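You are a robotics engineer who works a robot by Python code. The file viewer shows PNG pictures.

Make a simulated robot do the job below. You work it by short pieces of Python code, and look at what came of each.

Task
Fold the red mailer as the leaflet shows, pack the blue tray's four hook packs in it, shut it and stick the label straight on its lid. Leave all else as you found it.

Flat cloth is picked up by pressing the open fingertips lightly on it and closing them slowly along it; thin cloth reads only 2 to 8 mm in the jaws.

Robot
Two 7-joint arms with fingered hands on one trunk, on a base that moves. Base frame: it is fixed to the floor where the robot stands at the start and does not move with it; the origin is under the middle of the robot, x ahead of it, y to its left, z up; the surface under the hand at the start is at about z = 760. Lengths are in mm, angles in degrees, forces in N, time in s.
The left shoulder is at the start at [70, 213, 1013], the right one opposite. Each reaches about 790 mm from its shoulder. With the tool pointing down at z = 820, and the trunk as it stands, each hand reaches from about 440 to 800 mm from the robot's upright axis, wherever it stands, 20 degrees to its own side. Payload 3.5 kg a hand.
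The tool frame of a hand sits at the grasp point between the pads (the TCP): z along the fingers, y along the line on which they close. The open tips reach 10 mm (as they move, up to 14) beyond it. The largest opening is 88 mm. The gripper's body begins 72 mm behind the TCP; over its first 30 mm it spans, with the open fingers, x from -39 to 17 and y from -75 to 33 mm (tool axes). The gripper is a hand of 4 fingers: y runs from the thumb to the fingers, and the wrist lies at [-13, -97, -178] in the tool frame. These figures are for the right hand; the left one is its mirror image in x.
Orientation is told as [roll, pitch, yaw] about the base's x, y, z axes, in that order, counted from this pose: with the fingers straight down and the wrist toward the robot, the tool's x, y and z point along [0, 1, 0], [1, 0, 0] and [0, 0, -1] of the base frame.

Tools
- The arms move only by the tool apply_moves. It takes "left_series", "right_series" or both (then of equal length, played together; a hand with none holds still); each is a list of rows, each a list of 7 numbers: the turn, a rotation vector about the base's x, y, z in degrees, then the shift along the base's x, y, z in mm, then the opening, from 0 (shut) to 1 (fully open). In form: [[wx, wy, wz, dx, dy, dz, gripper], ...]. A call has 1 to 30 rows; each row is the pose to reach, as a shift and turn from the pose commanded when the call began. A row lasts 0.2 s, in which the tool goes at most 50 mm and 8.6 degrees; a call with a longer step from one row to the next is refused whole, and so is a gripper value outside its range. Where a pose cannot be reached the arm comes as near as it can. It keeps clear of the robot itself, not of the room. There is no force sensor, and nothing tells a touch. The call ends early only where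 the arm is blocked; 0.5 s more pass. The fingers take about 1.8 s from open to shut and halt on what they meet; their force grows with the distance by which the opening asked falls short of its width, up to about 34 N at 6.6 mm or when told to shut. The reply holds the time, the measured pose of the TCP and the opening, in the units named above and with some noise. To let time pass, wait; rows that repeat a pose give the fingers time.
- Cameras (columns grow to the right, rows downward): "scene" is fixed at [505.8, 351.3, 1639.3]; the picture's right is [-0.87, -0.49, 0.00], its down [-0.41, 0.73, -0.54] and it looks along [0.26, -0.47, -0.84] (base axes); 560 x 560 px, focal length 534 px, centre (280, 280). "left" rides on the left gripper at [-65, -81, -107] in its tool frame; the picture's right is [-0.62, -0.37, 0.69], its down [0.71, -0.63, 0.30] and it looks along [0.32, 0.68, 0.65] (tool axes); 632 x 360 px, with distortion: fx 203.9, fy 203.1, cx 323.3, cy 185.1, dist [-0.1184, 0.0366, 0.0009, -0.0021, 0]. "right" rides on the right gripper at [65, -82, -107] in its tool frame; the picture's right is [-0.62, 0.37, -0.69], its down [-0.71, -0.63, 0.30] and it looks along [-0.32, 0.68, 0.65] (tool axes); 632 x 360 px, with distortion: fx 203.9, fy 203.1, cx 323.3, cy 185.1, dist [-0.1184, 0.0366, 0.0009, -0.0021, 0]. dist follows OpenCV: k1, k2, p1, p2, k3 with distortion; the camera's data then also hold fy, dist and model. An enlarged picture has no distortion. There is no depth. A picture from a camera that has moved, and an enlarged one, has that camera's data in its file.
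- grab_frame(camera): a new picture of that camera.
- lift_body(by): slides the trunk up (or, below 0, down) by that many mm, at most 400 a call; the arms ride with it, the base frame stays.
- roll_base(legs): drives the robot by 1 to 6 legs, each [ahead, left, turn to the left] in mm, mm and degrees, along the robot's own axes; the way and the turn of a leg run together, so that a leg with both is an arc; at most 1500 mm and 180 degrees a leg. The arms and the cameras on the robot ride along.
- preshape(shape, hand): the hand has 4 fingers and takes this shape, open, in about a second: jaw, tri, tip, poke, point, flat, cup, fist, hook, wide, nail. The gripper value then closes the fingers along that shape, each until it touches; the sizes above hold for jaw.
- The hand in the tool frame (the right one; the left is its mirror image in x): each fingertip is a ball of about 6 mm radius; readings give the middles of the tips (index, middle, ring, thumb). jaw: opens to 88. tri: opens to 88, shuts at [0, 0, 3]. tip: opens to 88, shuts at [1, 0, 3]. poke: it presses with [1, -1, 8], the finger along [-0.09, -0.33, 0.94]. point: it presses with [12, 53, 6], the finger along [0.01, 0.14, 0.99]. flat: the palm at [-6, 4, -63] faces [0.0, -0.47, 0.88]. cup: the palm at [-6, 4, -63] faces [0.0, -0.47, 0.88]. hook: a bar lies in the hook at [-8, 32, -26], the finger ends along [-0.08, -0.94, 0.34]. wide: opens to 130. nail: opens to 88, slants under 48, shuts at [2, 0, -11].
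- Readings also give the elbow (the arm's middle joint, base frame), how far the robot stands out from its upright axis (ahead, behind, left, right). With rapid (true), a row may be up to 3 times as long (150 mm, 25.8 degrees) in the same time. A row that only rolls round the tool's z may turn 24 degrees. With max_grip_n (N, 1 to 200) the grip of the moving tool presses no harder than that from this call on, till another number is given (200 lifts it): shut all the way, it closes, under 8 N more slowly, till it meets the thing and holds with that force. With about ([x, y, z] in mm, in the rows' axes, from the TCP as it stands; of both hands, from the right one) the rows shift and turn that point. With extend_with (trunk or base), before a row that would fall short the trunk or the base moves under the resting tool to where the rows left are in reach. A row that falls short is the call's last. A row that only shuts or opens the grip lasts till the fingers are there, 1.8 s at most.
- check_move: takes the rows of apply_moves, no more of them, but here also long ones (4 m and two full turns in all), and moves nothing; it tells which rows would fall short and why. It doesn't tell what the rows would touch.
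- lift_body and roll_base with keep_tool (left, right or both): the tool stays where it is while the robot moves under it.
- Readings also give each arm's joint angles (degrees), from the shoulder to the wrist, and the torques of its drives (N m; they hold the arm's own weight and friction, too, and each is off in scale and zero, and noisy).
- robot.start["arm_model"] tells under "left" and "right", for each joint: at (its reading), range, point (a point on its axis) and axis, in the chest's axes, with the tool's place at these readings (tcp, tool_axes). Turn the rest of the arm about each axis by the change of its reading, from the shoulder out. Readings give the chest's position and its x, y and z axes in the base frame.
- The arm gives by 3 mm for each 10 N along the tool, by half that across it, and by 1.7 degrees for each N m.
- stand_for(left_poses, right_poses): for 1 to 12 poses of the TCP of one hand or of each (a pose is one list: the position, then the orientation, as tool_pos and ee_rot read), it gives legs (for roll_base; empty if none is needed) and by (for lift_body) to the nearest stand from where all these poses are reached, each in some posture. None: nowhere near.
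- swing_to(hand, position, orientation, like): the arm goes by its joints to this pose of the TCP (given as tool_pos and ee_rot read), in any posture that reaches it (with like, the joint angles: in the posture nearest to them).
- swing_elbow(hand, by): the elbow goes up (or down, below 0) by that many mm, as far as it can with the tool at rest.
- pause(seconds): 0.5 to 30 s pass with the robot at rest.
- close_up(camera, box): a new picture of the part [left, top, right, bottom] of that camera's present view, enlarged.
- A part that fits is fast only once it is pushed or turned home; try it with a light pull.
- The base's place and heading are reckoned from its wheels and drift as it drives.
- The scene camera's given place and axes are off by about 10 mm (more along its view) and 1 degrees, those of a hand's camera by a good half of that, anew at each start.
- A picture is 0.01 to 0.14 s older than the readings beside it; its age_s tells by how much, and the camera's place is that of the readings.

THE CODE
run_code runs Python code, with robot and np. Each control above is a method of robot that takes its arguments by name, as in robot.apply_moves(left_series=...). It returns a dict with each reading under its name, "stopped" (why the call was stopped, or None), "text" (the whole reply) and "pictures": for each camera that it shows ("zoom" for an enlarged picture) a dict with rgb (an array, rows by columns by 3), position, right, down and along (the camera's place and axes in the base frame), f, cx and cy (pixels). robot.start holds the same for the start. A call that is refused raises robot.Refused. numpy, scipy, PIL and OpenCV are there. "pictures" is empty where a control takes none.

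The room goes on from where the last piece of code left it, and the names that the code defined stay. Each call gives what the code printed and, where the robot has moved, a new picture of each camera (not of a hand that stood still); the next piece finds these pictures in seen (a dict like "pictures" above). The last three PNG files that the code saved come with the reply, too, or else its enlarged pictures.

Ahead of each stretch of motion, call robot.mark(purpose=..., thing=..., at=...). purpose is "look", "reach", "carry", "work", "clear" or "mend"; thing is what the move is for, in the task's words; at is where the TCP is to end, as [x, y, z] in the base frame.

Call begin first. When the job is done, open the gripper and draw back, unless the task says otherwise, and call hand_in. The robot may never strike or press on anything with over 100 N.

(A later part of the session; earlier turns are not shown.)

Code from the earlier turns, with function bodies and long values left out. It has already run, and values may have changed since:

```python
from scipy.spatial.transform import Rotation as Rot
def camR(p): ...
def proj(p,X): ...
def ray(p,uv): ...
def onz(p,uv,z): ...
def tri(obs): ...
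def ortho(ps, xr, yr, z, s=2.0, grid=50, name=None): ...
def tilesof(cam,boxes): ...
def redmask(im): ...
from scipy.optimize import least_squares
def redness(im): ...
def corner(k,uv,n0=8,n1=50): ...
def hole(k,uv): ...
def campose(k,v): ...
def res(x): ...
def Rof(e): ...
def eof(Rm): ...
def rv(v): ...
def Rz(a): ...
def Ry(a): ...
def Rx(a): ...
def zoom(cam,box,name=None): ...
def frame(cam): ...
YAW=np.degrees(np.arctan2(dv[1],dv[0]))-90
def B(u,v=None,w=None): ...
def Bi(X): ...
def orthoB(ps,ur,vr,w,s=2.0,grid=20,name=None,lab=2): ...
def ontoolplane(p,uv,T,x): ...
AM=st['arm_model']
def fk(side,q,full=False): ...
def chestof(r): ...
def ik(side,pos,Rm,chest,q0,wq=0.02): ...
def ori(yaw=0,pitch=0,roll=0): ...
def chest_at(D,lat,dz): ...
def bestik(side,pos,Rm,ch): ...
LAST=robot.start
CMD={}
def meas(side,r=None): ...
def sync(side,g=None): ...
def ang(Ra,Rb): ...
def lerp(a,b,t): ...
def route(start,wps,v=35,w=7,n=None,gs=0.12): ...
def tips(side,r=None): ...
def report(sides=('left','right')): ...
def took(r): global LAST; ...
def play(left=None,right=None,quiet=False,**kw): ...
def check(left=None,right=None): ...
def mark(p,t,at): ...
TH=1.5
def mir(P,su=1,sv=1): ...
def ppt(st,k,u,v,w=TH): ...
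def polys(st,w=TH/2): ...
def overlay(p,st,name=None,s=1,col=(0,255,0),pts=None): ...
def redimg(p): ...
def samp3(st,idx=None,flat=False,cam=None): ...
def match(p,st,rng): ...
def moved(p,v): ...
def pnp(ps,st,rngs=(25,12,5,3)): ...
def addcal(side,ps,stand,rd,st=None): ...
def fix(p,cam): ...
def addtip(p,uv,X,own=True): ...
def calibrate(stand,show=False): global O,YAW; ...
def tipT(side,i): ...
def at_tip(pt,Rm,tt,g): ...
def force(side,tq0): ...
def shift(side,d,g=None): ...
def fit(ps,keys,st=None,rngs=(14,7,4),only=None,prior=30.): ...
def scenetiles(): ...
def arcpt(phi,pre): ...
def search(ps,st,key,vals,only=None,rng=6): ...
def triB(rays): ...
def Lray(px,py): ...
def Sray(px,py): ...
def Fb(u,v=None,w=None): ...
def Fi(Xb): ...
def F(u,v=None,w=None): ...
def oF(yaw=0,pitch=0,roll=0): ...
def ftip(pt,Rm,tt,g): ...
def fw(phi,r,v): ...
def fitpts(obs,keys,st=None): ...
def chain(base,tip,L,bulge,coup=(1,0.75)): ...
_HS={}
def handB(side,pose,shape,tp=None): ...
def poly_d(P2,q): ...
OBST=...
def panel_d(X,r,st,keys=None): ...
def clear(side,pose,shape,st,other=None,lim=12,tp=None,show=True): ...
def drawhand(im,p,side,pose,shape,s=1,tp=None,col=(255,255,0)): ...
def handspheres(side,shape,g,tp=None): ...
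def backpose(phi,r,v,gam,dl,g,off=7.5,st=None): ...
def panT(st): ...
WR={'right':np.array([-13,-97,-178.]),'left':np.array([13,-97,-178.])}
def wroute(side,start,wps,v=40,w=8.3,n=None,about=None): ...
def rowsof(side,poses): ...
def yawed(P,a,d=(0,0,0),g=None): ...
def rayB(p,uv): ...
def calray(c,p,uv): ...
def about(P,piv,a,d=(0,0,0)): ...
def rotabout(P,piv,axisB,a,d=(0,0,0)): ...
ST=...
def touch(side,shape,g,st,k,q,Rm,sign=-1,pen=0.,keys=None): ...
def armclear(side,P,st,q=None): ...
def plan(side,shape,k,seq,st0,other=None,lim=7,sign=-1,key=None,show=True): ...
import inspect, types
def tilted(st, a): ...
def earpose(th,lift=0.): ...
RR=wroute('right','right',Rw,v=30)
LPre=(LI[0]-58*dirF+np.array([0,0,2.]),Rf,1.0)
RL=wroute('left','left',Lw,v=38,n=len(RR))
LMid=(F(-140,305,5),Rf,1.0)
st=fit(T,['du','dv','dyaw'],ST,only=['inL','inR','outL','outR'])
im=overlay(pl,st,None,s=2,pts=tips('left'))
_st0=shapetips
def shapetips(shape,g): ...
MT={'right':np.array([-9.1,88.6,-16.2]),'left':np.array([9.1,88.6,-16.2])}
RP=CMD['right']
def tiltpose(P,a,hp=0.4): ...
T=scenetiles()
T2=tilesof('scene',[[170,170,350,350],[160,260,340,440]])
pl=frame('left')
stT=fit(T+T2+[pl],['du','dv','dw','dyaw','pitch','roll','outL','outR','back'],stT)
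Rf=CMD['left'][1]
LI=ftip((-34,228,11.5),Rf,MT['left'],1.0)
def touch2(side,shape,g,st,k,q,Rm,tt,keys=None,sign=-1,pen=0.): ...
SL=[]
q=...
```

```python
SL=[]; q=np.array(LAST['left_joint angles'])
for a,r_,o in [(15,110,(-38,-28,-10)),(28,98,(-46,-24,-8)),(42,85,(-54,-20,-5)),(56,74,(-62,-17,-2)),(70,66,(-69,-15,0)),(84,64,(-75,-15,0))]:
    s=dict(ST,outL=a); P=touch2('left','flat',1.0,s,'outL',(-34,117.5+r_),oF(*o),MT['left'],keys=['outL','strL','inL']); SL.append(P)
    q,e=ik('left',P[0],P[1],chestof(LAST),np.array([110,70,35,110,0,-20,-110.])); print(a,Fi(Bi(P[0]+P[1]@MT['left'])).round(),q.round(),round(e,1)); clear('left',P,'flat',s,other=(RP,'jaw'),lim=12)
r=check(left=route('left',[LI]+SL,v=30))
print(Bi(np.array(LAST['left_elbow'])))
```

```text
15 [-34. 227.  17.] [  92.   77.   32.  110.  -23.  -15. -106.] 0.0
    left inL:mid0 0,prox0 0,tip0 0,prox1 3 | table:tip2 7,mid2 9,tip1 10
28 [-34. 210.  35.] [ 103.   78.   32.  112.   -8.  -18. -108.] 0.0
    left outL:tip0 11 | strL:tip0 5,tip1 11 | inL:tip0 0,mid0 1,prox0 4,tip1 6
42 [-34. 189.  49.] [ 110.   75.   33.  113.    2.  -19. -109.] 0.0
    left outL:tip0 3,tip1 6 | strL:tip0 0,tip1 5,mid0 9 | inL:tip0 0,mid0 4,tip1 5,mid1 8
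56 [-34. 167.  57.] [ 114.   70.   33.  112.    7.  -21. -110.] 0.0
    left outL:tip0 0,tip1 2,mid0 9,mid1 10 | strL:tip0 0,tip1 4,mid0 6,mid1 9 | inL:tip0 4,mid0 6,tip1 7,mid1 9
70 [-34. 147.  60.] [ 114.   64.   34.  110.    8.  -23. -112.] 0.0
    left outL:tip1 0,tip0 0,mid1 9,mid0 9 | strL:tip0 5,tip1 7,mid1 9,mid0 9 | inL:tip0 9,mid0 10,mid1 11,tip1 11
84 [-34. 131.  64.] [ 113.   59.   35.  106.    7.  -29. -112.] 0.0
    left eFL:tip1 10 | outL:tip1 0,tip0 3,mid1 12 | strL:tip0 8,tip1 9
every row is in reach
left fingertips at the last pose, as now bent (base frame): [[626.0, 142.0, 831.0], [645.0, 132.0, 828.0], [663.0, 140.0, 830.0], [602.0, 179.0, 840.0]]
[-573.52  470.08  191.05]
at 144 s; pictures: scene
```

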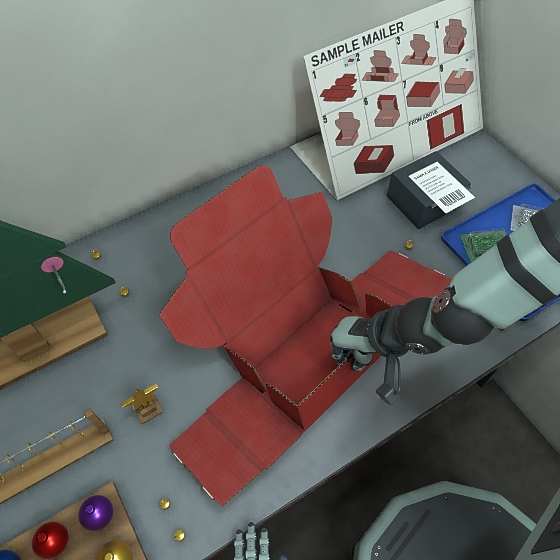

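```python
SL=[]
for a,u_,r_,o in [(15,-34,110,(-38,-28,-10)),(28,-36,98,(-46,-24,-8)),(42,-40,85,(-54,-20,-5)),(56,-45,74,(-62,-17,-2)),(70,-48,67,(-69,-15,0)),(86,-48,64,(-75,-15,0))]:
    s=dict(ST,outL=a); P=touch2('left','flat',1.0,s,'outL',(u_,117.5+r_),oF(*o),MT['left'],keys=['outL','strL','inL']); SL.append(P)
mark('reach','underside of the left side panel',LI[0])
play(left=route('left',[LI],v=30),quiet=True)
RT=CMD['right']; RD=(RP[0]-np.array([0,0,5.]),RP[1],0.0)
mark('work','set the red mailer down with the left side panel on the fingers',RD[0])
play(right=[lerp(RT,RP,t) for t in (0.22,0.5,0.78,1.0)]+[RD],left=[LI,LI,LI,lerp(LI,SL[0],0.5),SL[0]])
T=scenetiles(); T2=tilesof('scene',[[170,170,350,350],[160,260,340,440]])
st=fit(T,['du','dv','dyaw'],dict(ST,outL=15),only=['inR','outR','floor'])
st=fit(T2,['back'],st,only=['lid','tuck','wingL','wingR','back'])
overlay(frame('scene'),st,'a.png',s=2)
```

```text
left flat box [-140.3  248.6  -34.7] err [-1.3 -0.4  3. ] rot [-0.4 -0.1 -0.1] w 0.0 q [ 161.  119.   -2.  110.   30.  -14. -127.]
   tips tool [[-9.1, 79.2, -18.5], [9.4, 86.1, -11.5], [27.0, 81.3, -19.6], [-34.6, 47.3, -38.9]] box [[-98.3, 204.9, 20.4], [-78.9, 210.6, 14.7], [-71.6, 229.1, 16.6], [-142.4, 214.6, 26.9]]
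   tq [3.26, -6.78, 6.36, 2.88, -1.35, -0.81, 0.08]
right jaw box [-137.7  -13.7   50.1] err [-3.3  0.9  4.1] rot [ 0.  -0.1  0.3] w 0.0 q [134. -11.  41. 127.  38.  23.  28.]
   tips tool [[4.0, 4.3, 2.7], [-9.1, 1.7, 2.6], [-23.0, -0.2, 0.7], [1.5, -7.5, 2.9]] box [[-134.0, -9.2, 47.5], [-134.9, -22.5, 47.6], [-134.9, -36.5, 49.4], [-145.4, -13.2, 47.2]]
   tq [7.67, 2.96, 0.61, 0.05, 0.31, -0.55, 0.03]
{'du': -55.9, 'dv': -16.3, 'dyaw': -1.8} 136 0.33
{'back': 76.6} 132 0.89
at 147 s; pictures: scene, right, left, a.png
```

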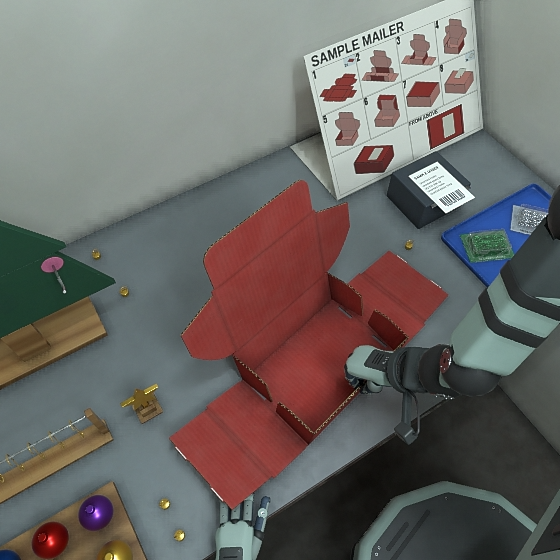

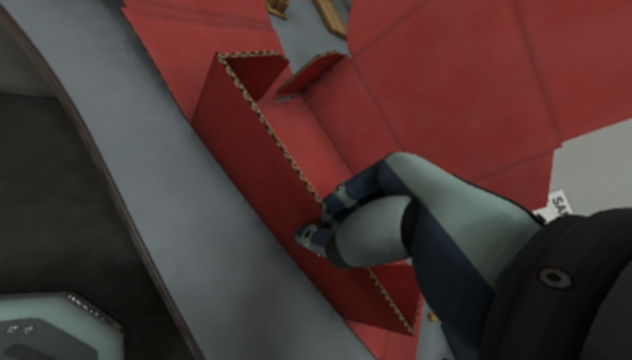

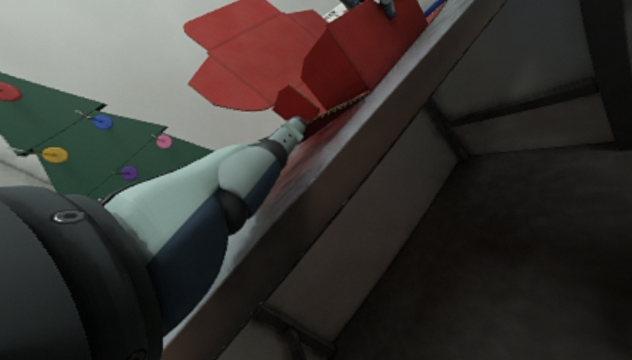

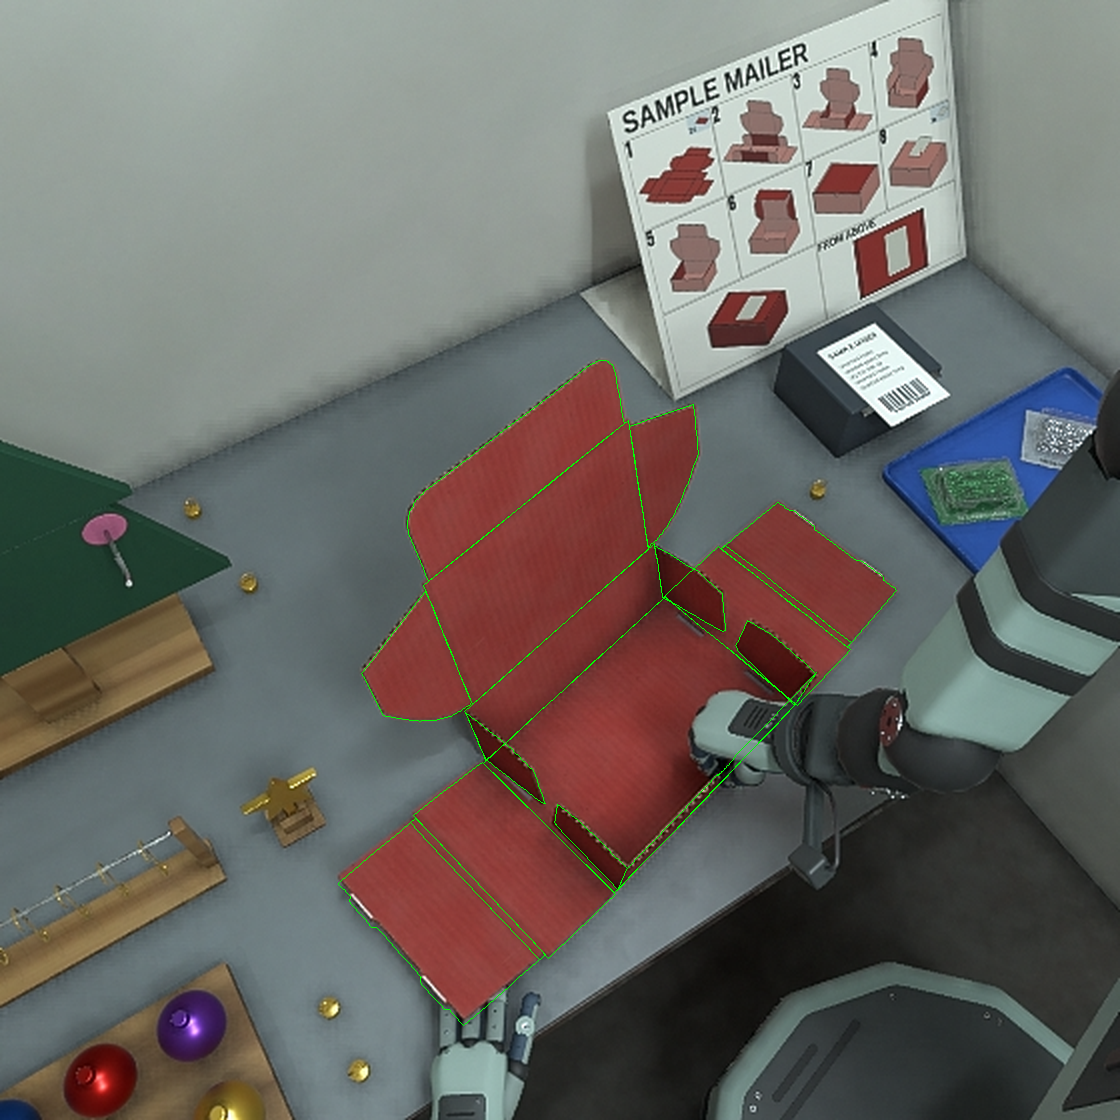

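```python
ST.update(du=st['du'],dv=st['dv'],dyaw=st['dyaw'],back=st['back'])
SL=[]
for a,u_,r_,o in [(28,-36,98,(-47,-24,-8)),(42,-40,85,(-55,-20,-5)),(56,-45,74,(-63,-17,-2)),(70,-48,67,(-70,-15,0)),(87,-48,64,(-76,-15,0))]:
    s=dict(ST,outL=a); P=touch2('left','flat',1.0,s,'outL',(u_,117.5+r_),oF(*o),MT['left'],keys=['outL','strL','inL']); SL.append(P)
R_=route('left',SL,v=20,w=5)
print(len(R_)); r=check(left=R_); print({k:v for k,v in r.items() if k not in('pictures','text')})
print(Bi(np.array(LAST['left_elbow'])))
```

```text
8
left hand would fall short: row 3, 4, 5, 6, 7, 8 (row 3: joint 1 at its end (1 is at the shoulder); short by 11.0 mm and 4.0 degrees; another posture of the arm reaches the last pose; with extend_with the robot looks for a place from which the rows are in reach)
left fingertips at the last pose, as now bent (base frame): [[609.0, 145.0, 828.0], [627.0, 136.0, 824.0], [645.0, 142.0, 831.0], [585.0, 181.0, 840.0]]
{'stopped': None, 'left hand would fall short': 'row 3, 4, 5, 6, 7, 8 (row 3: joint 1 at its end (1 is at the shoulder); short by 11.0 mm and 4.0 degrees; another posture of the arm reaches the last pose; with extend_with the robot looks for a place from which the rows are in reach)', 'left fingertips at the last pose, as now bent (base frame)': [[609.0, 145.0, 828.0], [627.0, 136.0, 824.0], [645.0, 142.0, 831.0], [585.0, 181.0, 840.0]]}
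[-497.61  476.25  167.25]
at 147 s; pictures: scene
```

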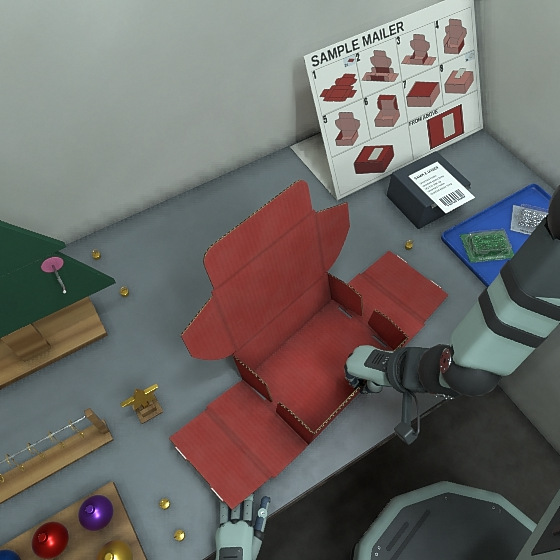

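```python
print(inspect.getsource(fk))
ch=chestof(LAST); P=CMD['left']
def elbow(side,q):
    o=fk(side,q,full=True); return o
q=np.array(LAST['left_joint angles'],float)
o=fk('left',q,full=True); print(type(o),len(o))
def selfmotion(side,P,q,dq2,n):
    out=[]
    for i in range(n):
        tgt=q.copy(); tgt[1]+=dq2
        cp,cR=ch; pc=cR.T@(P[0]-cp); Rc=cR.T@P[1]
        def f(x):
            p,R_=fk(side,x)[:2]; return np.r_[p-pc,3*np.degrees(Rot.from_matrix(R_@Rc.T).as_rotvec()),0.05*(x[1]-tgt[1]),0.005*(x-q)]
        s=least_squares(f,q); q=s.x; out.append(q.copy()); print(q.round(),round(np.linalg.norm(s.fun[:6]),1))
    return out
S_=selfmotion('left',P,q,-5,12)
```

```text
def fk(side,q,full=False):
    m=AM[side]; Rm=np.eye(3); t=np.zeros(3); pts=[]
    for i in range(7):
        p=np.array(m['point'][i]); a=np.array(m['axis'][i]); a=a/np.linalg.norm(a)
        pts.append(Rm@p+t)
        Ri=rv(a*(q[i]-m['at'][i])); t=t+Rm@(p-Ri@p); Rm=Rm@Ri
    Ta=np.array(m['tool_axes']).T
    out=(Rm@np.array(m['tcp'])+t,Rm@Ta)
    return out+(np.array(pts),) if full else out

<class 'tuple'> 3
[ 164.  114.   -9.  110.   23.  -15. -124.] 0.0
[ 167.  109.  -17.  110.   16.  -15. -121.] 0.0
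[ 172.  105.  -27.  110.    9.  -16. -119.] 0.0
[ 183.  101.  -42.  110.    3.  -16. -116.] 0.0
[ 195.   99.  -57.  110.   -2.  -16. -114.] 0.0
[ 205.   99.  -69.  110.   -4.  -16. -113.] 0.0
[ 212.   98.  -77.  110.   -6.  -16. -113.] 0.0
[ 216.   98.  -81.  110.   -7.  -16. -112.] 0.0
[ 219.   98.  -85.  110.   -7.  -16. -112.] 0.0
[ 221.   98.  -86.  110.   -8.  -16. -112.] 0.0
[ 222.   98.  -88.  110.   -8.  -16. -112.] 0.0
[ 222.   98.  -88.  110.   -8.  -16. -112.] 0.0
at 147 s; pictures: none, as the robot has not moved
```

```python
def selfcircle(side,P,q,step,n):
    cp,cR=chestof(LAST); pc=cR.T@(P[0]-cp); Rc=cR.T@P[1]
    def e(x):
        p,R_=fk(side,x); return np.r_[p-pc,3*np.degrees(Rot.from_matrix(R_@Rc.T).as_rotvec())]
    prev=None
    for i in range(n):
        J=np.array([(e(q+0.01*d)-e(q))/0.01 for d in np.eye(7)]).T; nv=np.linalg.svd(J)[2][-1]
        if prev is None: nv*=np.sign(nv[2])*np.sign(step)
        elif nv@prev<0: nv=-nv
        prev=nv; t=q+abs(step)*nv
        q=least_squares(lambda x:np.r_[e(x),0.02*(x-t)],t).x
        el=cp+cR@fk(side,q,True)[2][3]; print(q.round(),Bi(el).round())
selfcircle('left',CMD['left'],np.array(LAST['left_joint angles'],float),12,14)
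print(Bi(chestof(LAST)[0]))
```

```text
[ 163.  125.    2.  109.   38.  -12. -130.] [-502.  461.  142.]
[ 164.  130.    8.  108.   46.  -10. -134.] [-505.  445.  121.]
[ 166.  136.   13.  107.   55.   -8. -137.] [-504.  426.  100.]
[ 168.  142.   17.  106.   63.   -5. -139.] [-500.  406.   82.]
[ 171.  147.   22.  105.   70.   -1. -142.] [-493.  385.   65.]
[ 174.  153.   27.  103.   78.    2. -144.] [-483.  363.   52.]
[ 177.  158.   32.  102.   86.    7. -146.] [-470.  342.   41.]
[ 181.  163.   38.  100.   93.   11. -148.] [-454.  321.   33.]
[ 185.  167.   43.   99.  100.   16. -149.] [-437.  302.   29.]
[ 189.  171.   49.   97.  107.   21. -149.] [-418.  285.   28.]
[ 193.  174.   55.   95.  114.   26. -149.] [-398.  270.   30.]
[ 198.  177.   61.   93.  122.   31. -148.] [-377.  259.   35.]
[ 203.  179.   67.   91.  129.   36. -146.] [-357.  250.   43.]
[ 207.  180.   73.   89.  136.   40. -144.] [-338.  245.   52.]
[-549.8     5.08  310.15]
at 147 s; pictures: none, as the robot has not moved
```

```python
cp,cR=chestof(LAST); m=AM['left']
sh=cp+cR@np.array(m['point'][1]); ax=cR@np.array(m['axis'][0]); print('shoulder',Bi(sh).round(),'axis',(ax@Rz(YAW)).round(2))
pts=fk('left',np.array(LAST['left_joint angles']),True)[2]; print(Bi(cp+pts@cR.T).round())
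def minq1(side,P,q,ch=None):
    cp,cR=ch or chestof(LAST); pc=cR.T@(P[0]-cp); Rc=cR.T@P[1]
    def f(x):
        p,R_=fk(side,x); return np.r_[p-pc,3*np.degrees(Rot.from_matrix(R_@Rc.T).as_rotvec()),0.02*(x[0]-100),0.001*(x-q)]
    s=least_squares(f,q); return s.x,np.linalg.norm(s.fun[:6])
q0=np.array(LAST['left_joint angles'],float)
for a,r_ in ((42,85),(65,70),(85,64)):
  for o in ((-25,-30,-10),(-25,-38,-10),(-38,-30,-10),(-38,-38,-10),(-50,-38,-10),(-60,-44,0)):
    s=dict(ST,outL=a); P=touch2('left','flat',1.0,s,'outL',(-45,117.5+r_),oF(*o),MT['left'],keys=['outL','strL','inL'])
    q,e=minq1('left',P,q0); print(a,o,Bi(P[0]+P[1]@WR['left']).round(),q.round(),round(e,1))
```

```text
shoulder [-482.  218.  310.] axis [-0. -1.  0.]
[[-482.  150.  310.]
 [-482.  218.  310.]
 [-495.  295.  269.]
 [-499.  476.  165.]
 [-287.  429.  112.]
 [-239.  392.   72.]
 [-207.  353.   50.]]
42 (-25, -30, -10) [-294.  314.   89.] [ 149.  126.    0.  129.   16.   10. -126.] 0.0
42 (-25, -38, -10) [-298.  315.   57.] [ 149.  135.   -0.  124.   15.    1. -136.] 0.0
42 (-38, -30, -10) [-259.  354.   92.] [ 157.  119.   -0.  121.   25.   -6. -124.] 0.0
42 (-38, -38, -10) [-262.  355.   59.] [ 157.  126.   -1.  116.   24.  -13. -132.] 0.0
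42 (-50, -38, -10) [-220.  384.   61.] [ 170.  126.   -3.  105.   41.  -25. -137.] 0.0
42 (-60, -44, 0) [-208.  389.   40.] [ 174.  130.   -5.   98.   44.  -31. -150.] 0.0
65 (-25, -30, -10) [-295.  286.  101.] [ 153.  133.    0.  133.   23.   17. -128.] 0.0
65 (-25, -38, -10) [-299.  287.   67.] [ 151.  141.    0.  128.   19.    7. -139.] 0.0
65 (-38, -30, -10) [-260.  324.  102.] [ 160.  125.   -0.  125.   31.    1. -124.] 0.0
65 (-38, -38, -10) [-263.  326.   69.] [ 159.  131.   -1.  120.   28.   -7. -133.] 0.0
65 (-50, -38, -10) [-221.  353.   71.] [ 171.  130.   -2.  110.   43.  -18. -136.] 0.0
65 (-60, -44, 0) [-209.  358.   48.] [ 174.  134.   -4.  103.   46.  -25. -149.] 0.0
85 (-25, -30, -10) [-296.  264.  107.] [ 156.  141.    0.  135.   29.   22. -129.] 0.0
85 (-25, -38, -10) [-300.  265.   74.] [ 153.  147.    0.  130.   24.   12. -141.] 0.0
85 (-38, -30, -10) [-260.  301.  108.] [ 164.  131.   -0.  127.   37.    6. -124.] 0.0
85 (-38, -38, -10) [-263.  303.   74.] [ 161.  137.   -0.  122.   32.   -2. -134.] 0.0
85 (-50, -38, -10) [-222.  329.   74.] [ 172.  135.   -2.  112.   46.  -13. -136.] 0.0
85 (-60, -44, 0) [-209.  335.   51.] [ 175.  138.   -3.  105.   48.  -20. -150.] 0.0
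at 147 s; pictures: none, as the robot has not moved
```

```python
SL=[]; q=q0
for a,u_,r_,o in [(28,-36,98,(-35,-29,-9)),(42,-38,85,(-33,-29,-7)),(56,-40,74,(-32,-29,-5)),(70,-42,67,(-32,-29,-3)),(87,-42,64,(-32,-29,0))]:
    s=dict(ST,outL=a); P=touch2('left','flat',1.0,s,'outL',(u_,117.5+r_),oF(*o),MT['left'],keys=['outL','strL','inL']); SL.append(P)
    q,e=minq1('left',P,q); print(a,Fi(Bi(P[0]+P[1]@MT['left'])).round(),q.round(),round(e,1)); clear('left',P,'flat',s,other=(CMD['right'],'jaw'),lim=16)
R_=route('left',SL,v=20,w=5)
print(len(R_)); r=check(left=R_)
```

```text
28 [-36. 211.  34.] [ 155.  119.   -0.  119.   23.   -5. -124.] 0.0
    left outL:tip0 8 | strL:tip0 3,mid0 11,tip1 12 | inL:tip0 -0,mid0 2,prox0 6,tip1 7
42 [-38. 191.  46.] [ 155.  122.   -0.  125.   22.    4. -125.] 0.0
    left outL:tip0 0,mid0 7,tip1 10 | strL:tip0 -0,mid0 4,tip1 9,mid1 13 | inL:tip0 2,mid0 4,tip1 9,prox0 11
56 [-40. 173.  53.] [ 155.  127.    0.  130.   24.   12. -128.] 0.0
    left outL:tip0 -0,mid0 5,tip1 10,mid1 15 | strL:tip0 4,mid0 5,tip1 10,mid1 14 | inL:mid0 8,tip0 8,tip1 13,mid1 15
70 [-42. 157.  58.] [ 157.  133.    0.  133.   27.   18. -131.] 0.0
    left outL:tip0 0,mid0 6,tip1 11 | strL:tip0 8,mid0 9,tip1 14 | inL:mid0 13,tip0 13
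87 [-42. 139.  64.] [ 158.  141.    1.  135.   31.   26. -136.] 0.0
    left eFL:tip0 7,mid0 14 | outL:tip0 0,mid0 7,tip1 11 | strL:tip0 9,mid0 11 | inL:tip0 15,mid0 16
6
every row is in reach
left fingertips at the last pose, as now bent (base frame): [[616.0, 138.0, 826.0], [635.0, 144.0, 824.0], [643.0, 162.0, 829.0], [572.0, 149.0, 828.0]]
at 147 s; pictures: scene
```

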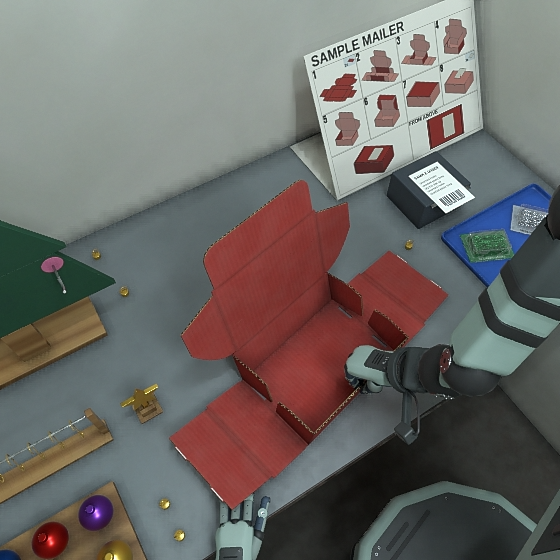

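```python
SL=[(P[0]+Rz(YAW)@np.array([5,0,0.]),P[1],P[2]) for P in SL]
R_=route('left',SL,v=18,w=5)
mark('work','raise the left side wall of the red mailer',R_[-1][0])
play(left=R_)
T=scenetiles(); T2=tilesof('scene',[[170,170,350,350],[160,260,340,440]])
st=fit(T,['du','dv','dyaw'],dict(ST,outL=80),only=['inR','outR','floor'])
st=search(T,st,'outL',list(range(60,94,3)),only=['inL','outL'],rng=4)
overlay(frame('scene'),st,'a.png',s=2); overlay(frame('left'),st,'b.png',s=2)
```

```text
left flat box [-152.5  153.8    8.1] err [-1.2 -1.4  1.6] rot [-0.3  0.1 -0.2] w 80.6 q [ 160.  131.   -7.  136.   21.   25. -133.]
   tips tool [[-11.3, 81.5, -22.1], [10.0, 86.0, -12.5], [27.0, 81.3, -19.6], [-34.6, 47.3, -38.9]] box [[-108.5, 110.8, 67.1], [-89.5, 123.6, 60.9], [-86.3, 141.9, 64.7], [-153.1, 112.8, 65.3]]
   tq [1.35, -5.31, 3.81, 3.76, -0.71, -0.75, 0.08]
{'du': -55.6, 'dv': -16.9, 'dyaw': -1.9} 156 0.29
outL {60: 1, 63: 1, 66: 2, 69: 2, 72: 2, 75: 5, 78: 65, 81: 40, 84: 43, 87: 62, 90: 50, 93: 41}
at 149 s; pictures: scene, left, a.png, b.png
```

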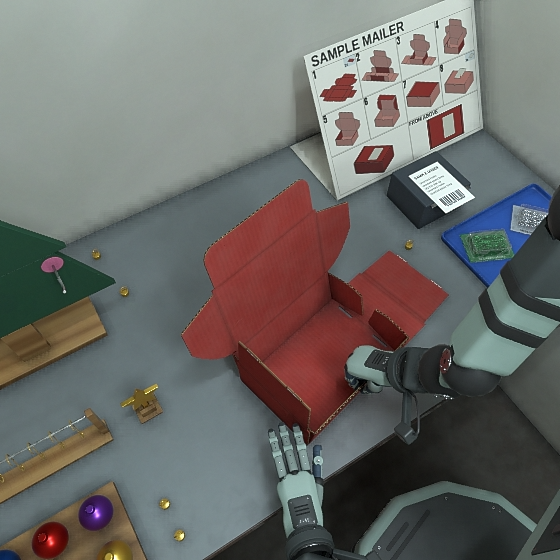

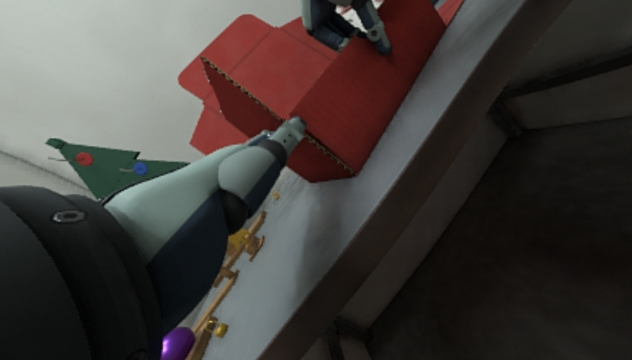

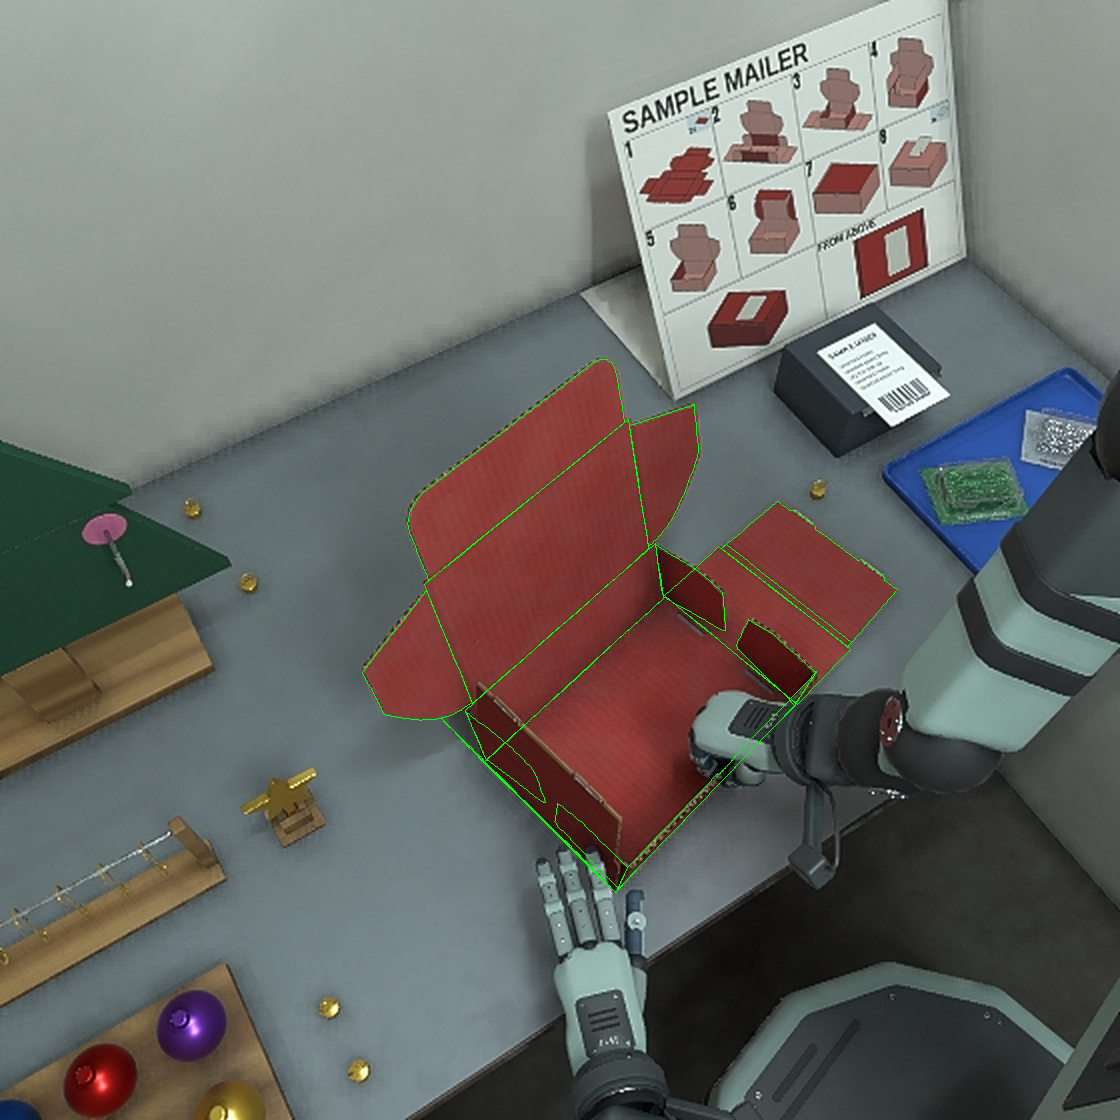

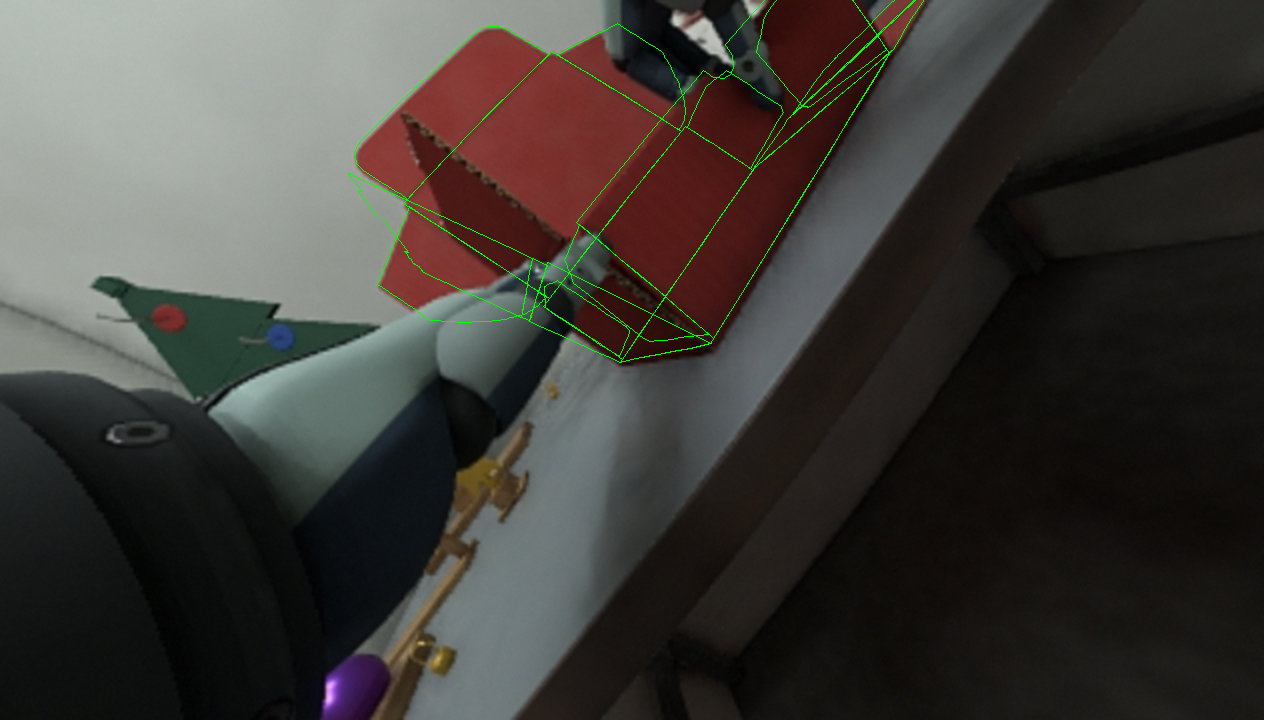

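```python
ST.update(du=st['du'],dv=st['dv'],dyaw=st['dyaw'],outL=45.)
ps=frame('scene')
for nm,px,w in (('traycorner',(114,482),15),('purple',(96,512),45),('red',(50,540),45),('yellow',(114,556),45),('post',(89,412),70),('postfoot',(108,440),10)):
    print(nm,Bi(onz(ps,np.array(px,float),762.85+w)).round())
def rollpose(side,phi,r_,h,a=89.5,u=-9,off=(6.9,7.2)):
    sg=1 if side=='left' else -1; K='L' if sg>0 else 'R'
    s=dict(ST); s.update({'out'+K:a,'str'+K:phi/2,'in'+K:phi/2})
    f=Fi(ppt(s,'in'+K,0,sg*(202.7+r_),-off[0]+0.75)); t=Fi(ppt(s,'out'+K,0,sg*(117.5+h),-off[1]+0.75))
    d=f-t; dist=np.linalg.norm(d); g=(dist-13)/87; beta=np.degrees(np.arctan2(d[2],-sg*d[1]))
    Rm=oF(-sg*90,-beta); c=(f+t)/2; c[0]=u
    return (F(c)-Rm@np.array([0,-0.3,2.8]),Rm,float(np.clip(g,0,1))),s,beta
for phi,r_,h in ((75,42,38),(90,50,38),(105,52,36),(120,52,34),(135,52,33),(150,50,33),(165,48,33),(180,46,34)):
    P,s,b=rollpose('left',phi,r_,h); q,e=ik('left',P[0],P[1],chestof(LAST),np.array([100,45,40,95,-15,-30,-100.]))
    print(phi,Fi(Bi(P[0])).round(),round(P[2],2),round(b),q.round(),round(e,1)); clear('left',P,'jaw',s,lim=8)
```

```text
traycorner [ 49. 352.  15.]
purple [ 24. 393.  45.]
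red [ 42. 460.  45.]
yellow [-40. 410.  45.]
post [141. 311.  70.]
postfoot [110. 319.  10.]
75 [ -9. 102.  73.] 0.78 52 [ 77.  44.  63.  77. -34. -57. -94.] 0.0
    left eFL:tip3 4 | outL:tip3 0 | inL:tip0 -0,tip1 -0,tip2 2
90 [-9. 96. 67.] 0.78 41 [ 91.  43.  50.  83. -25. -49. -97.] 0.0
    left eFL:tip3 4 | outL:tip3 0 | inL:tip0 -1,tip1 -0,tip2 2
105 [-9. 94. 59.] 0.72 32 [ 98.  40.  45.  87. -19. -45. -99.] 0.0
    left eFL:tip3 4 | outL:tip3 -0 | inL:tip0 -1,tip1 -0,tip2 2
120 [-9. 95. 52.] 0.62 25 [ 103.   37.   41.   89.  -13.  -41. -100.] 0.0
    left eFL:tip3 4 | outL:tip3 -0 | inL:tip0 -1,tip1 -0,tip2 2
135 [-9. 98. 45.] 0.51 17 [ 108.   34.   38.   90.   -7.  -38. -100.] 0.0
    left eFL:tip3 4 | outL:tip3 -1 | inL:tip0 -1,tip1 -0,tip2 1
150 [ -9. 103.  40.] 0.37 10 [ 111.   31.   36.   92.   -3.  -35. -100.] 0.0
    left eFL:tip3 4 | outL:tip3 -1 | inL:tip0 -0,tip1 -0,tip2 1
165 [ -9. 109.  38.] 0.23 4 [114.  27.  34.  92.   2. -34. -99.] 0.0
    left eFL:tip3 4 | outL:tip3 -0,tmeta 8 | strL:tmeta 8 | inL:tip0 -0,tip1 -0,tip2 1
180 [ -9. 114.  37.] 0.09 -3 [117.  23.  32.  93.   6. -33. -98.] 0.0
    left eFL:tip0 2,tip3 4,tip1 4 | eBL:tip2 -1,tip1 5,mid2 8 | outL:tip3 -0,tmeta 6,tip0 6,tip1 6 | strL:tmeta 6 | inL:tip0 -0,tip1 -0,tip2 -0,tip3 6
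at 149 s; pictures: none, as the robot has not moved
```

```python
OBST['orn']=[(24,393,42,34),(42,460,42,34),(-40,410,42,34),(-25,478,42,34),(49,352,8,10),(0,365,8,10),(-60,380,8,10)]
OBST['rack']=[(130,313,60,16),(125,315,30,16),(110,319,8,12),(140,360,65,6)]
Rl=CMD['left'][1]
ret=[ftip(p,Rl,MT['left'],1.0) for p in ((-38,165,56),(-42,192,44),(-62,222,44),(-100,240,62))]
for P in ret: clear('left',P,'flat',ST,lim=14)
clear('left',ret[-1],'jaw',ST,lim=30)
qa,e=minq1('left',ret[-1],np.array(LAST['left_joint angles'],float)); print(qa.round(),e)
J0=(F(-30,300,100),oF(-85,-42),1.0)
qb,e=ik('left',J0[0],J0[1],chestof(LAST),np.array([95,55,40,80,-25,-35,-100.])); print(qb.round(),e)
cp,cR=chestof(LAST)
for t in np.linspace(0,1,9):
    p,R_=fk('left',qa+(qb-qa)*t); P=(cp+cR@p,cR@R_,1.0); print(Fi(Bi(P[0])).round(),end=''); clear('left',P,'jaw',ST,lim=35)
help(robot.swing_to)
```

```text
left outL:mid1 -5,tip1 -4,mid0 -3,prox0 -1 | strL:mid1 -8,tip1 -3,mid0 -2,prox1 -1 | inL:mid1 -8,prox1 -5,mid0 0,prox0 1
    left outL:tip0 7,mid0 10 | strL:tip0 7,mid0 10 | inL:tip0 9,mid0 10
    left 
    left 
    left 
[ 100.  108.   31.  135.   -8.    1. -129.] 1.9529835901455322e-05
[ 90.  65.  55.  73. -27. -76. -94.] 0.01819893416623395
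[-164.  269.    5.]    left 
[-140.  284.    8.]    left table:tip0 25,tip1 25,tip2 28
[-116.  295.   15.]    left table:tip0 35
[-94. 302.  27.]    left 
[-75. 306.  41.]    left 
[-58. 306.  56.]    left table:tip3 15,tprox 29 | bell2:tip3 30
[-46. 305.  72.]    left inL:tip0 30,tip1 34 | table:tip3 30 | bell2:tip3 23
[-36. 303.  87.]    left inL:tip0 24,tip1 27,tip2 34 | bell2:tip3 30
[-30. 300. 100.]    left inL:tip0 24,tip1 26,tip2 31
Help on function call in module __main__:

call(**given)
at 149 s; pictures: none, as the robot has not moved
```

```python
ReR=oF(62,-10)
def earposeR(th,lift=0.):
    s=dict(ST,back=th); e=Fi(ppt(s,'eBR',143.2,-179.4,0.75))
    return ftip(e+np.array([0,0.5,6.3+lift]),ReR,np.array([-9,6.3,3.3]),0.02)
ER0=earposeR(76.6,12); ER=[earposeR(76.6),earposeR(83),earposeR(89.5)]
C=CMD['right']
Rw=[(C[0]+np.array([0,0,4.]),C[1],0.12),(C[0]+np.array([0,0,8.]),C[1],0.24),(F(-80,0,80),oF(10,0),0.3),(F(-74,-6,104),oF(16,0),0.3)]
RR=[C,C]+Rw+wroute('right',Rw[-1],[(F(-20,-80,110),oF(45,-6),0.1),ER0],v=34)
RL=route('left',ret,v=30)
print(len(RL),len(RR))
for i,b in enumerate(RR):
    Db=clear('right',b,'jaw',ST,show=False); print(i,Fi(Bi(b[0])).round(),{k:round(float(v.min())) for k,v in Db.items() if v.min()<14})
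mark('clear','left side panel and front wall of the red mailer',ret[-1][0])
play(left=RL,right=RR)
took(robot.preshape(shape='jaw',hand='left')); CMD['left']=(CMD['left'][0],CMD['left'][1],1.0); report(['left'])
T=scenetiles(); T2=tilesof('scene',[[170,170,350,350],[160,260,340,440]])
st=fit(T,['du','dv','dyaw'],ST,only=['inR','outR','floor'])
st=search(T,st,'outL',list(range(36,60,2)),only=['inL','outL'],rng=4)
st=fit(T+T2,['outL','inL','back'],st)
overlay(frame('scene'),st,'a.png',s=2)
```

```text
5 14
0 [-79.  -0.  46.] {'front': -4}
1 [-79.  -0.  46.] {'front': -4}
2 [-79.  -0.  50.] {'front': 1}
3 [-79.  -0.  54.] {'front': 6}
4 [-80.   0.  80.] {'front': 9}
5 [-74.  -6. 104.] {}
6 [-61. -21. 105.] {}
7 [-48. -35. 106.] {}
8 [-37. -51. 108.] {}
9 [-28. -66. 109.] {}
10 [-18. -82. 109.] {}
11 [ -5. -93. 106.] {}
12 [   8. -106.  103.] {}
13 [  19. -119.   99.] {'eBR': 11}
left flat box [-212.5  254.7    7.8] err [-2.  -2.8  3. ] rot [-0.3  0.1 -0.3] w 80.6 q [ 121.  127.   28.  135.   18.    0. -132.]
   tips tool [[-9.5, 80.4, -21.0], [8.7, 86.4, -12.0], [27.0, 81.3, -19.6], [-34.6, 47.3, -38.9]] box [[-168.0, 213.4, 65.3], [-149.8, 223.0, 60.3], [-146.3, 242.8, 64.4], [-213.2, 213.7, 65.0]]
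   tq [-0.63, -3.93, 4.83, 3.02, -1.21, -0.52, 0.13]
right jaw box [ -43.5 -138.7  100. ] err [-3.  -2.2  0.8] rot [-0.2 -0.2  0.3] w 2.3 q [132.  36.  20. 108.  -8. -13. -76.]
   tips tool [[5.2, 7.7, 4.1], [-9.1, 7.4, 2.9], [-23.6, 8.1, 0.6], [-0.6, -7.2, 1.1]] box [[-43.9, -128.9, 97.3], [-31.7, -136.5, 98.5], [-19.0, -143.4, 101.0], [-46.4, -145.0, 97.7]]
   tq [12.33, -3.64, 4.9, -2.03, -1.04, 0.13, 0.13]
left jaw box [-212.5  254.6    7.7] err [-1.9 -2.9  2.9] rot [-0.2  0.  -0.2] w 81.7 q [ 121.  127.   28.  135.   18.    0. -132.]
   tips tool [[-4.9, 50.0, 1.9], [8.2, 50.6, 3.5], [22.8, 53.5, -1.3], [-8.5, -44.1, 2.6]] box [[-178.2, 225.6, 30.4], [-169.8, 235.7, 29.3], [-161.5, 247.7, 34.8], [-248.2, 268.4, -15.9]]
   tq [-0.4, -3.72, 4.97, 2.96, -1.15, -0.39, 0.13]
{'du': -65.4, 'dv': -19.8, 'dyaw': -0.9} 136 0.31
outL {36: 3, 38: 3, 40: 4, 42: 4, 44: 8, 46: 7, 48: 12, 50: 23, 52: 39, 54: 63, 56: 45, 58: 24}
{'outL': 54.9, 'inL': -3.7, 'back': 78.8} 624 0.72
at 154 s; pictures: scene, right, left, a.png
```

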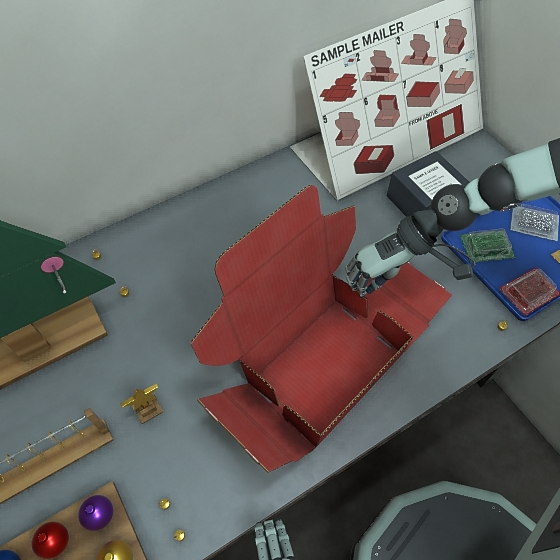

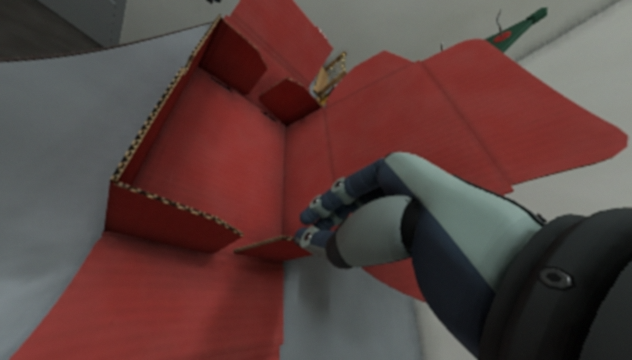

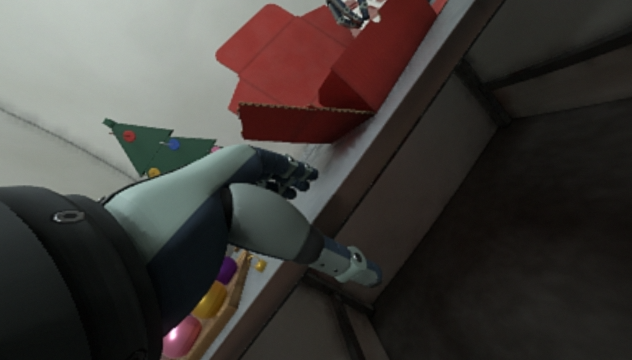

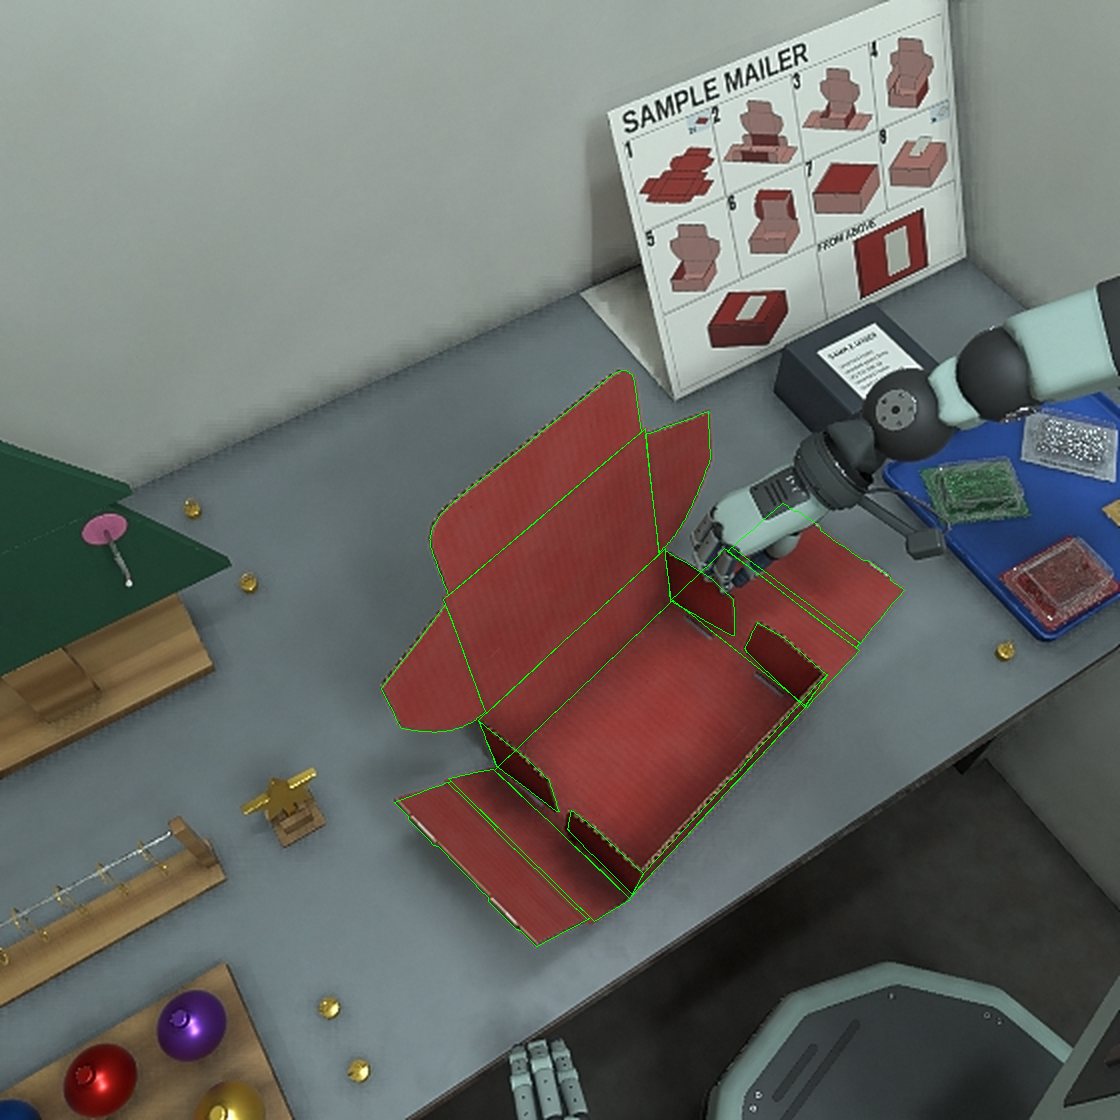

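```python
st=fit(T+T2,['du','dv','dyaw','outL','inL','back','lid'],st)
ST.update(st); ST['strL']=ST['inL']=ST['inL']/2
Rj=oF(-90,-42)
TI=lambda g:np.array([0,6+43*g,3.])
# finger path for the roll-over (v,w of the fingertip centres)
pre=[(228,96),(205,104),(172,122),(135,130),(100,122),(76,104)]
PRE=[ftip((-9,v,w),Rj,TI(0.8),0.8) for v,w in pre]
for P in PRE[:2]: print(Fi(Bi(P[0])).round(),end=''); clear('left',P,'jaw',ST,lim=25)
way=[(F(-130,300,45),oF(-50,-34),0.9),(F(-70,295,72),oF(-72,-40),0.85),PRE[0]]
RL=wroute('left','left',way,v=34)
for P in RL: print(Fi(Bi(P[0])).round(),end=''); clear('left',P,'jaw',ST,lim=25)
ROLL=[rollpose('left',*a)[0] for a in ((90,50,38),(105,52,36),(120,52,34),(135,52,33),(150,50,33),(165,48,33),(180,46,34))]
r=check(left=RL+PRE[1:]+ROLL)
```

```text
{'du': -64.8, 'dv': -20.0, 'dyaw': -1.1, 'outL': 52.6, 'inL': 1.1, 'back': 78.9, 'lid': 0.2} 631 0.29
[ -9. 260.  71.]    left inL:mid1 16,tip1 20,mid2 22,prox1 23 | orn:ring 25
[ -9. 237.  79.]    left inL:mid1 -7,tip1 -3,mid2 -1,tip2 -0
[-142.  283.   20.]    left 
[-134.  293.   35.]    left 
[-124.  299.   47.]    left 
[-106.  295.   55.]    left 
[-90. 294.  62.]    left 
[-75. 294.  69.]    left 
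[-59. 287.  72.]    left 
[-42. 277.  72.]    left 
[-25. 268.  71.]    left inL:mid1 23
[ -9. 260.  71.]    left inL:mid1 16,tip1 20,mid2 22,prox1 23 | orn:ring 25
every row is in reach
left fingertips at the last pose, as now bent (base frame): [[634.0, 63.0, 797.0], [647.0, 60.0, 796.0], [660.0, 54.0, 799.0], [656.0, 158.0, 802.0]]
at 154 s; pictures: scene
```

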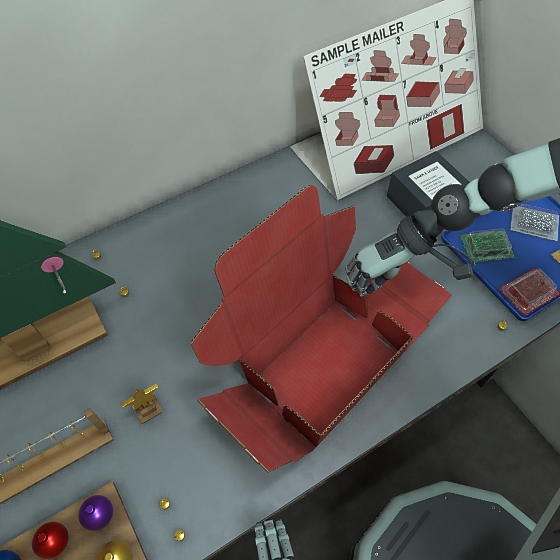

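```python
q=np.array(LAST['left_joint angles'],float); print(Bi(np.array(LAST['left_elbow'])))
selfcircle('left',CMD['left'],q,-12,9); print(); selfcircle('left',CMD['left'],q,12,5)
```

```text
[-609.57  458.55  201.15]
[ 116.  121.   26.  134.    9.    0. -131.] [-594.  476.  225.]
[ 110.  115.   27.  135.    1.    0. -130.] [-577.  489.  247.]
[ 103.  110.   29.  135.   -6.    0. -129.] [-559.  498.  266.]
[  95.  106.   33.  134.  -12.    0. -129.] [-542.  504.  281.]
[  86.  103.   39.  134.  -17.    0. -128.] [-528.  508.  291.]
[  77.  101.   45.  134.  -20.    0. -127.] [-518.  509.  298.]
[  68.   99.   53.  134.  -23.    1. -127.] [-509.  511.  303.]
[  59.   98.   60.  134.  -25.    1. -127.] [-503.  511.  307.]
[  50.   98.   68.  134.  -27.    1. -127.] [-497.  512.  310.]

[ 127.  133.   29.  134.   27.    1. -134.] [-618.  441.  174.]
[ 132.  139.   31.  134.   35.    1. -135.] [-623.  420.  149.]
[ 137.  145.   33.  134.   44.    2. -136.] [-623.  397.  124.]
[ 141.  151.   36.  134.   53.    3. -137.] [-618.  374.  101.]
[ 146.  157.   40.  133.   62.    4. -138.] [-608.  350.   79.]
at 154 s; pictures: none, as the robot has not moved
```

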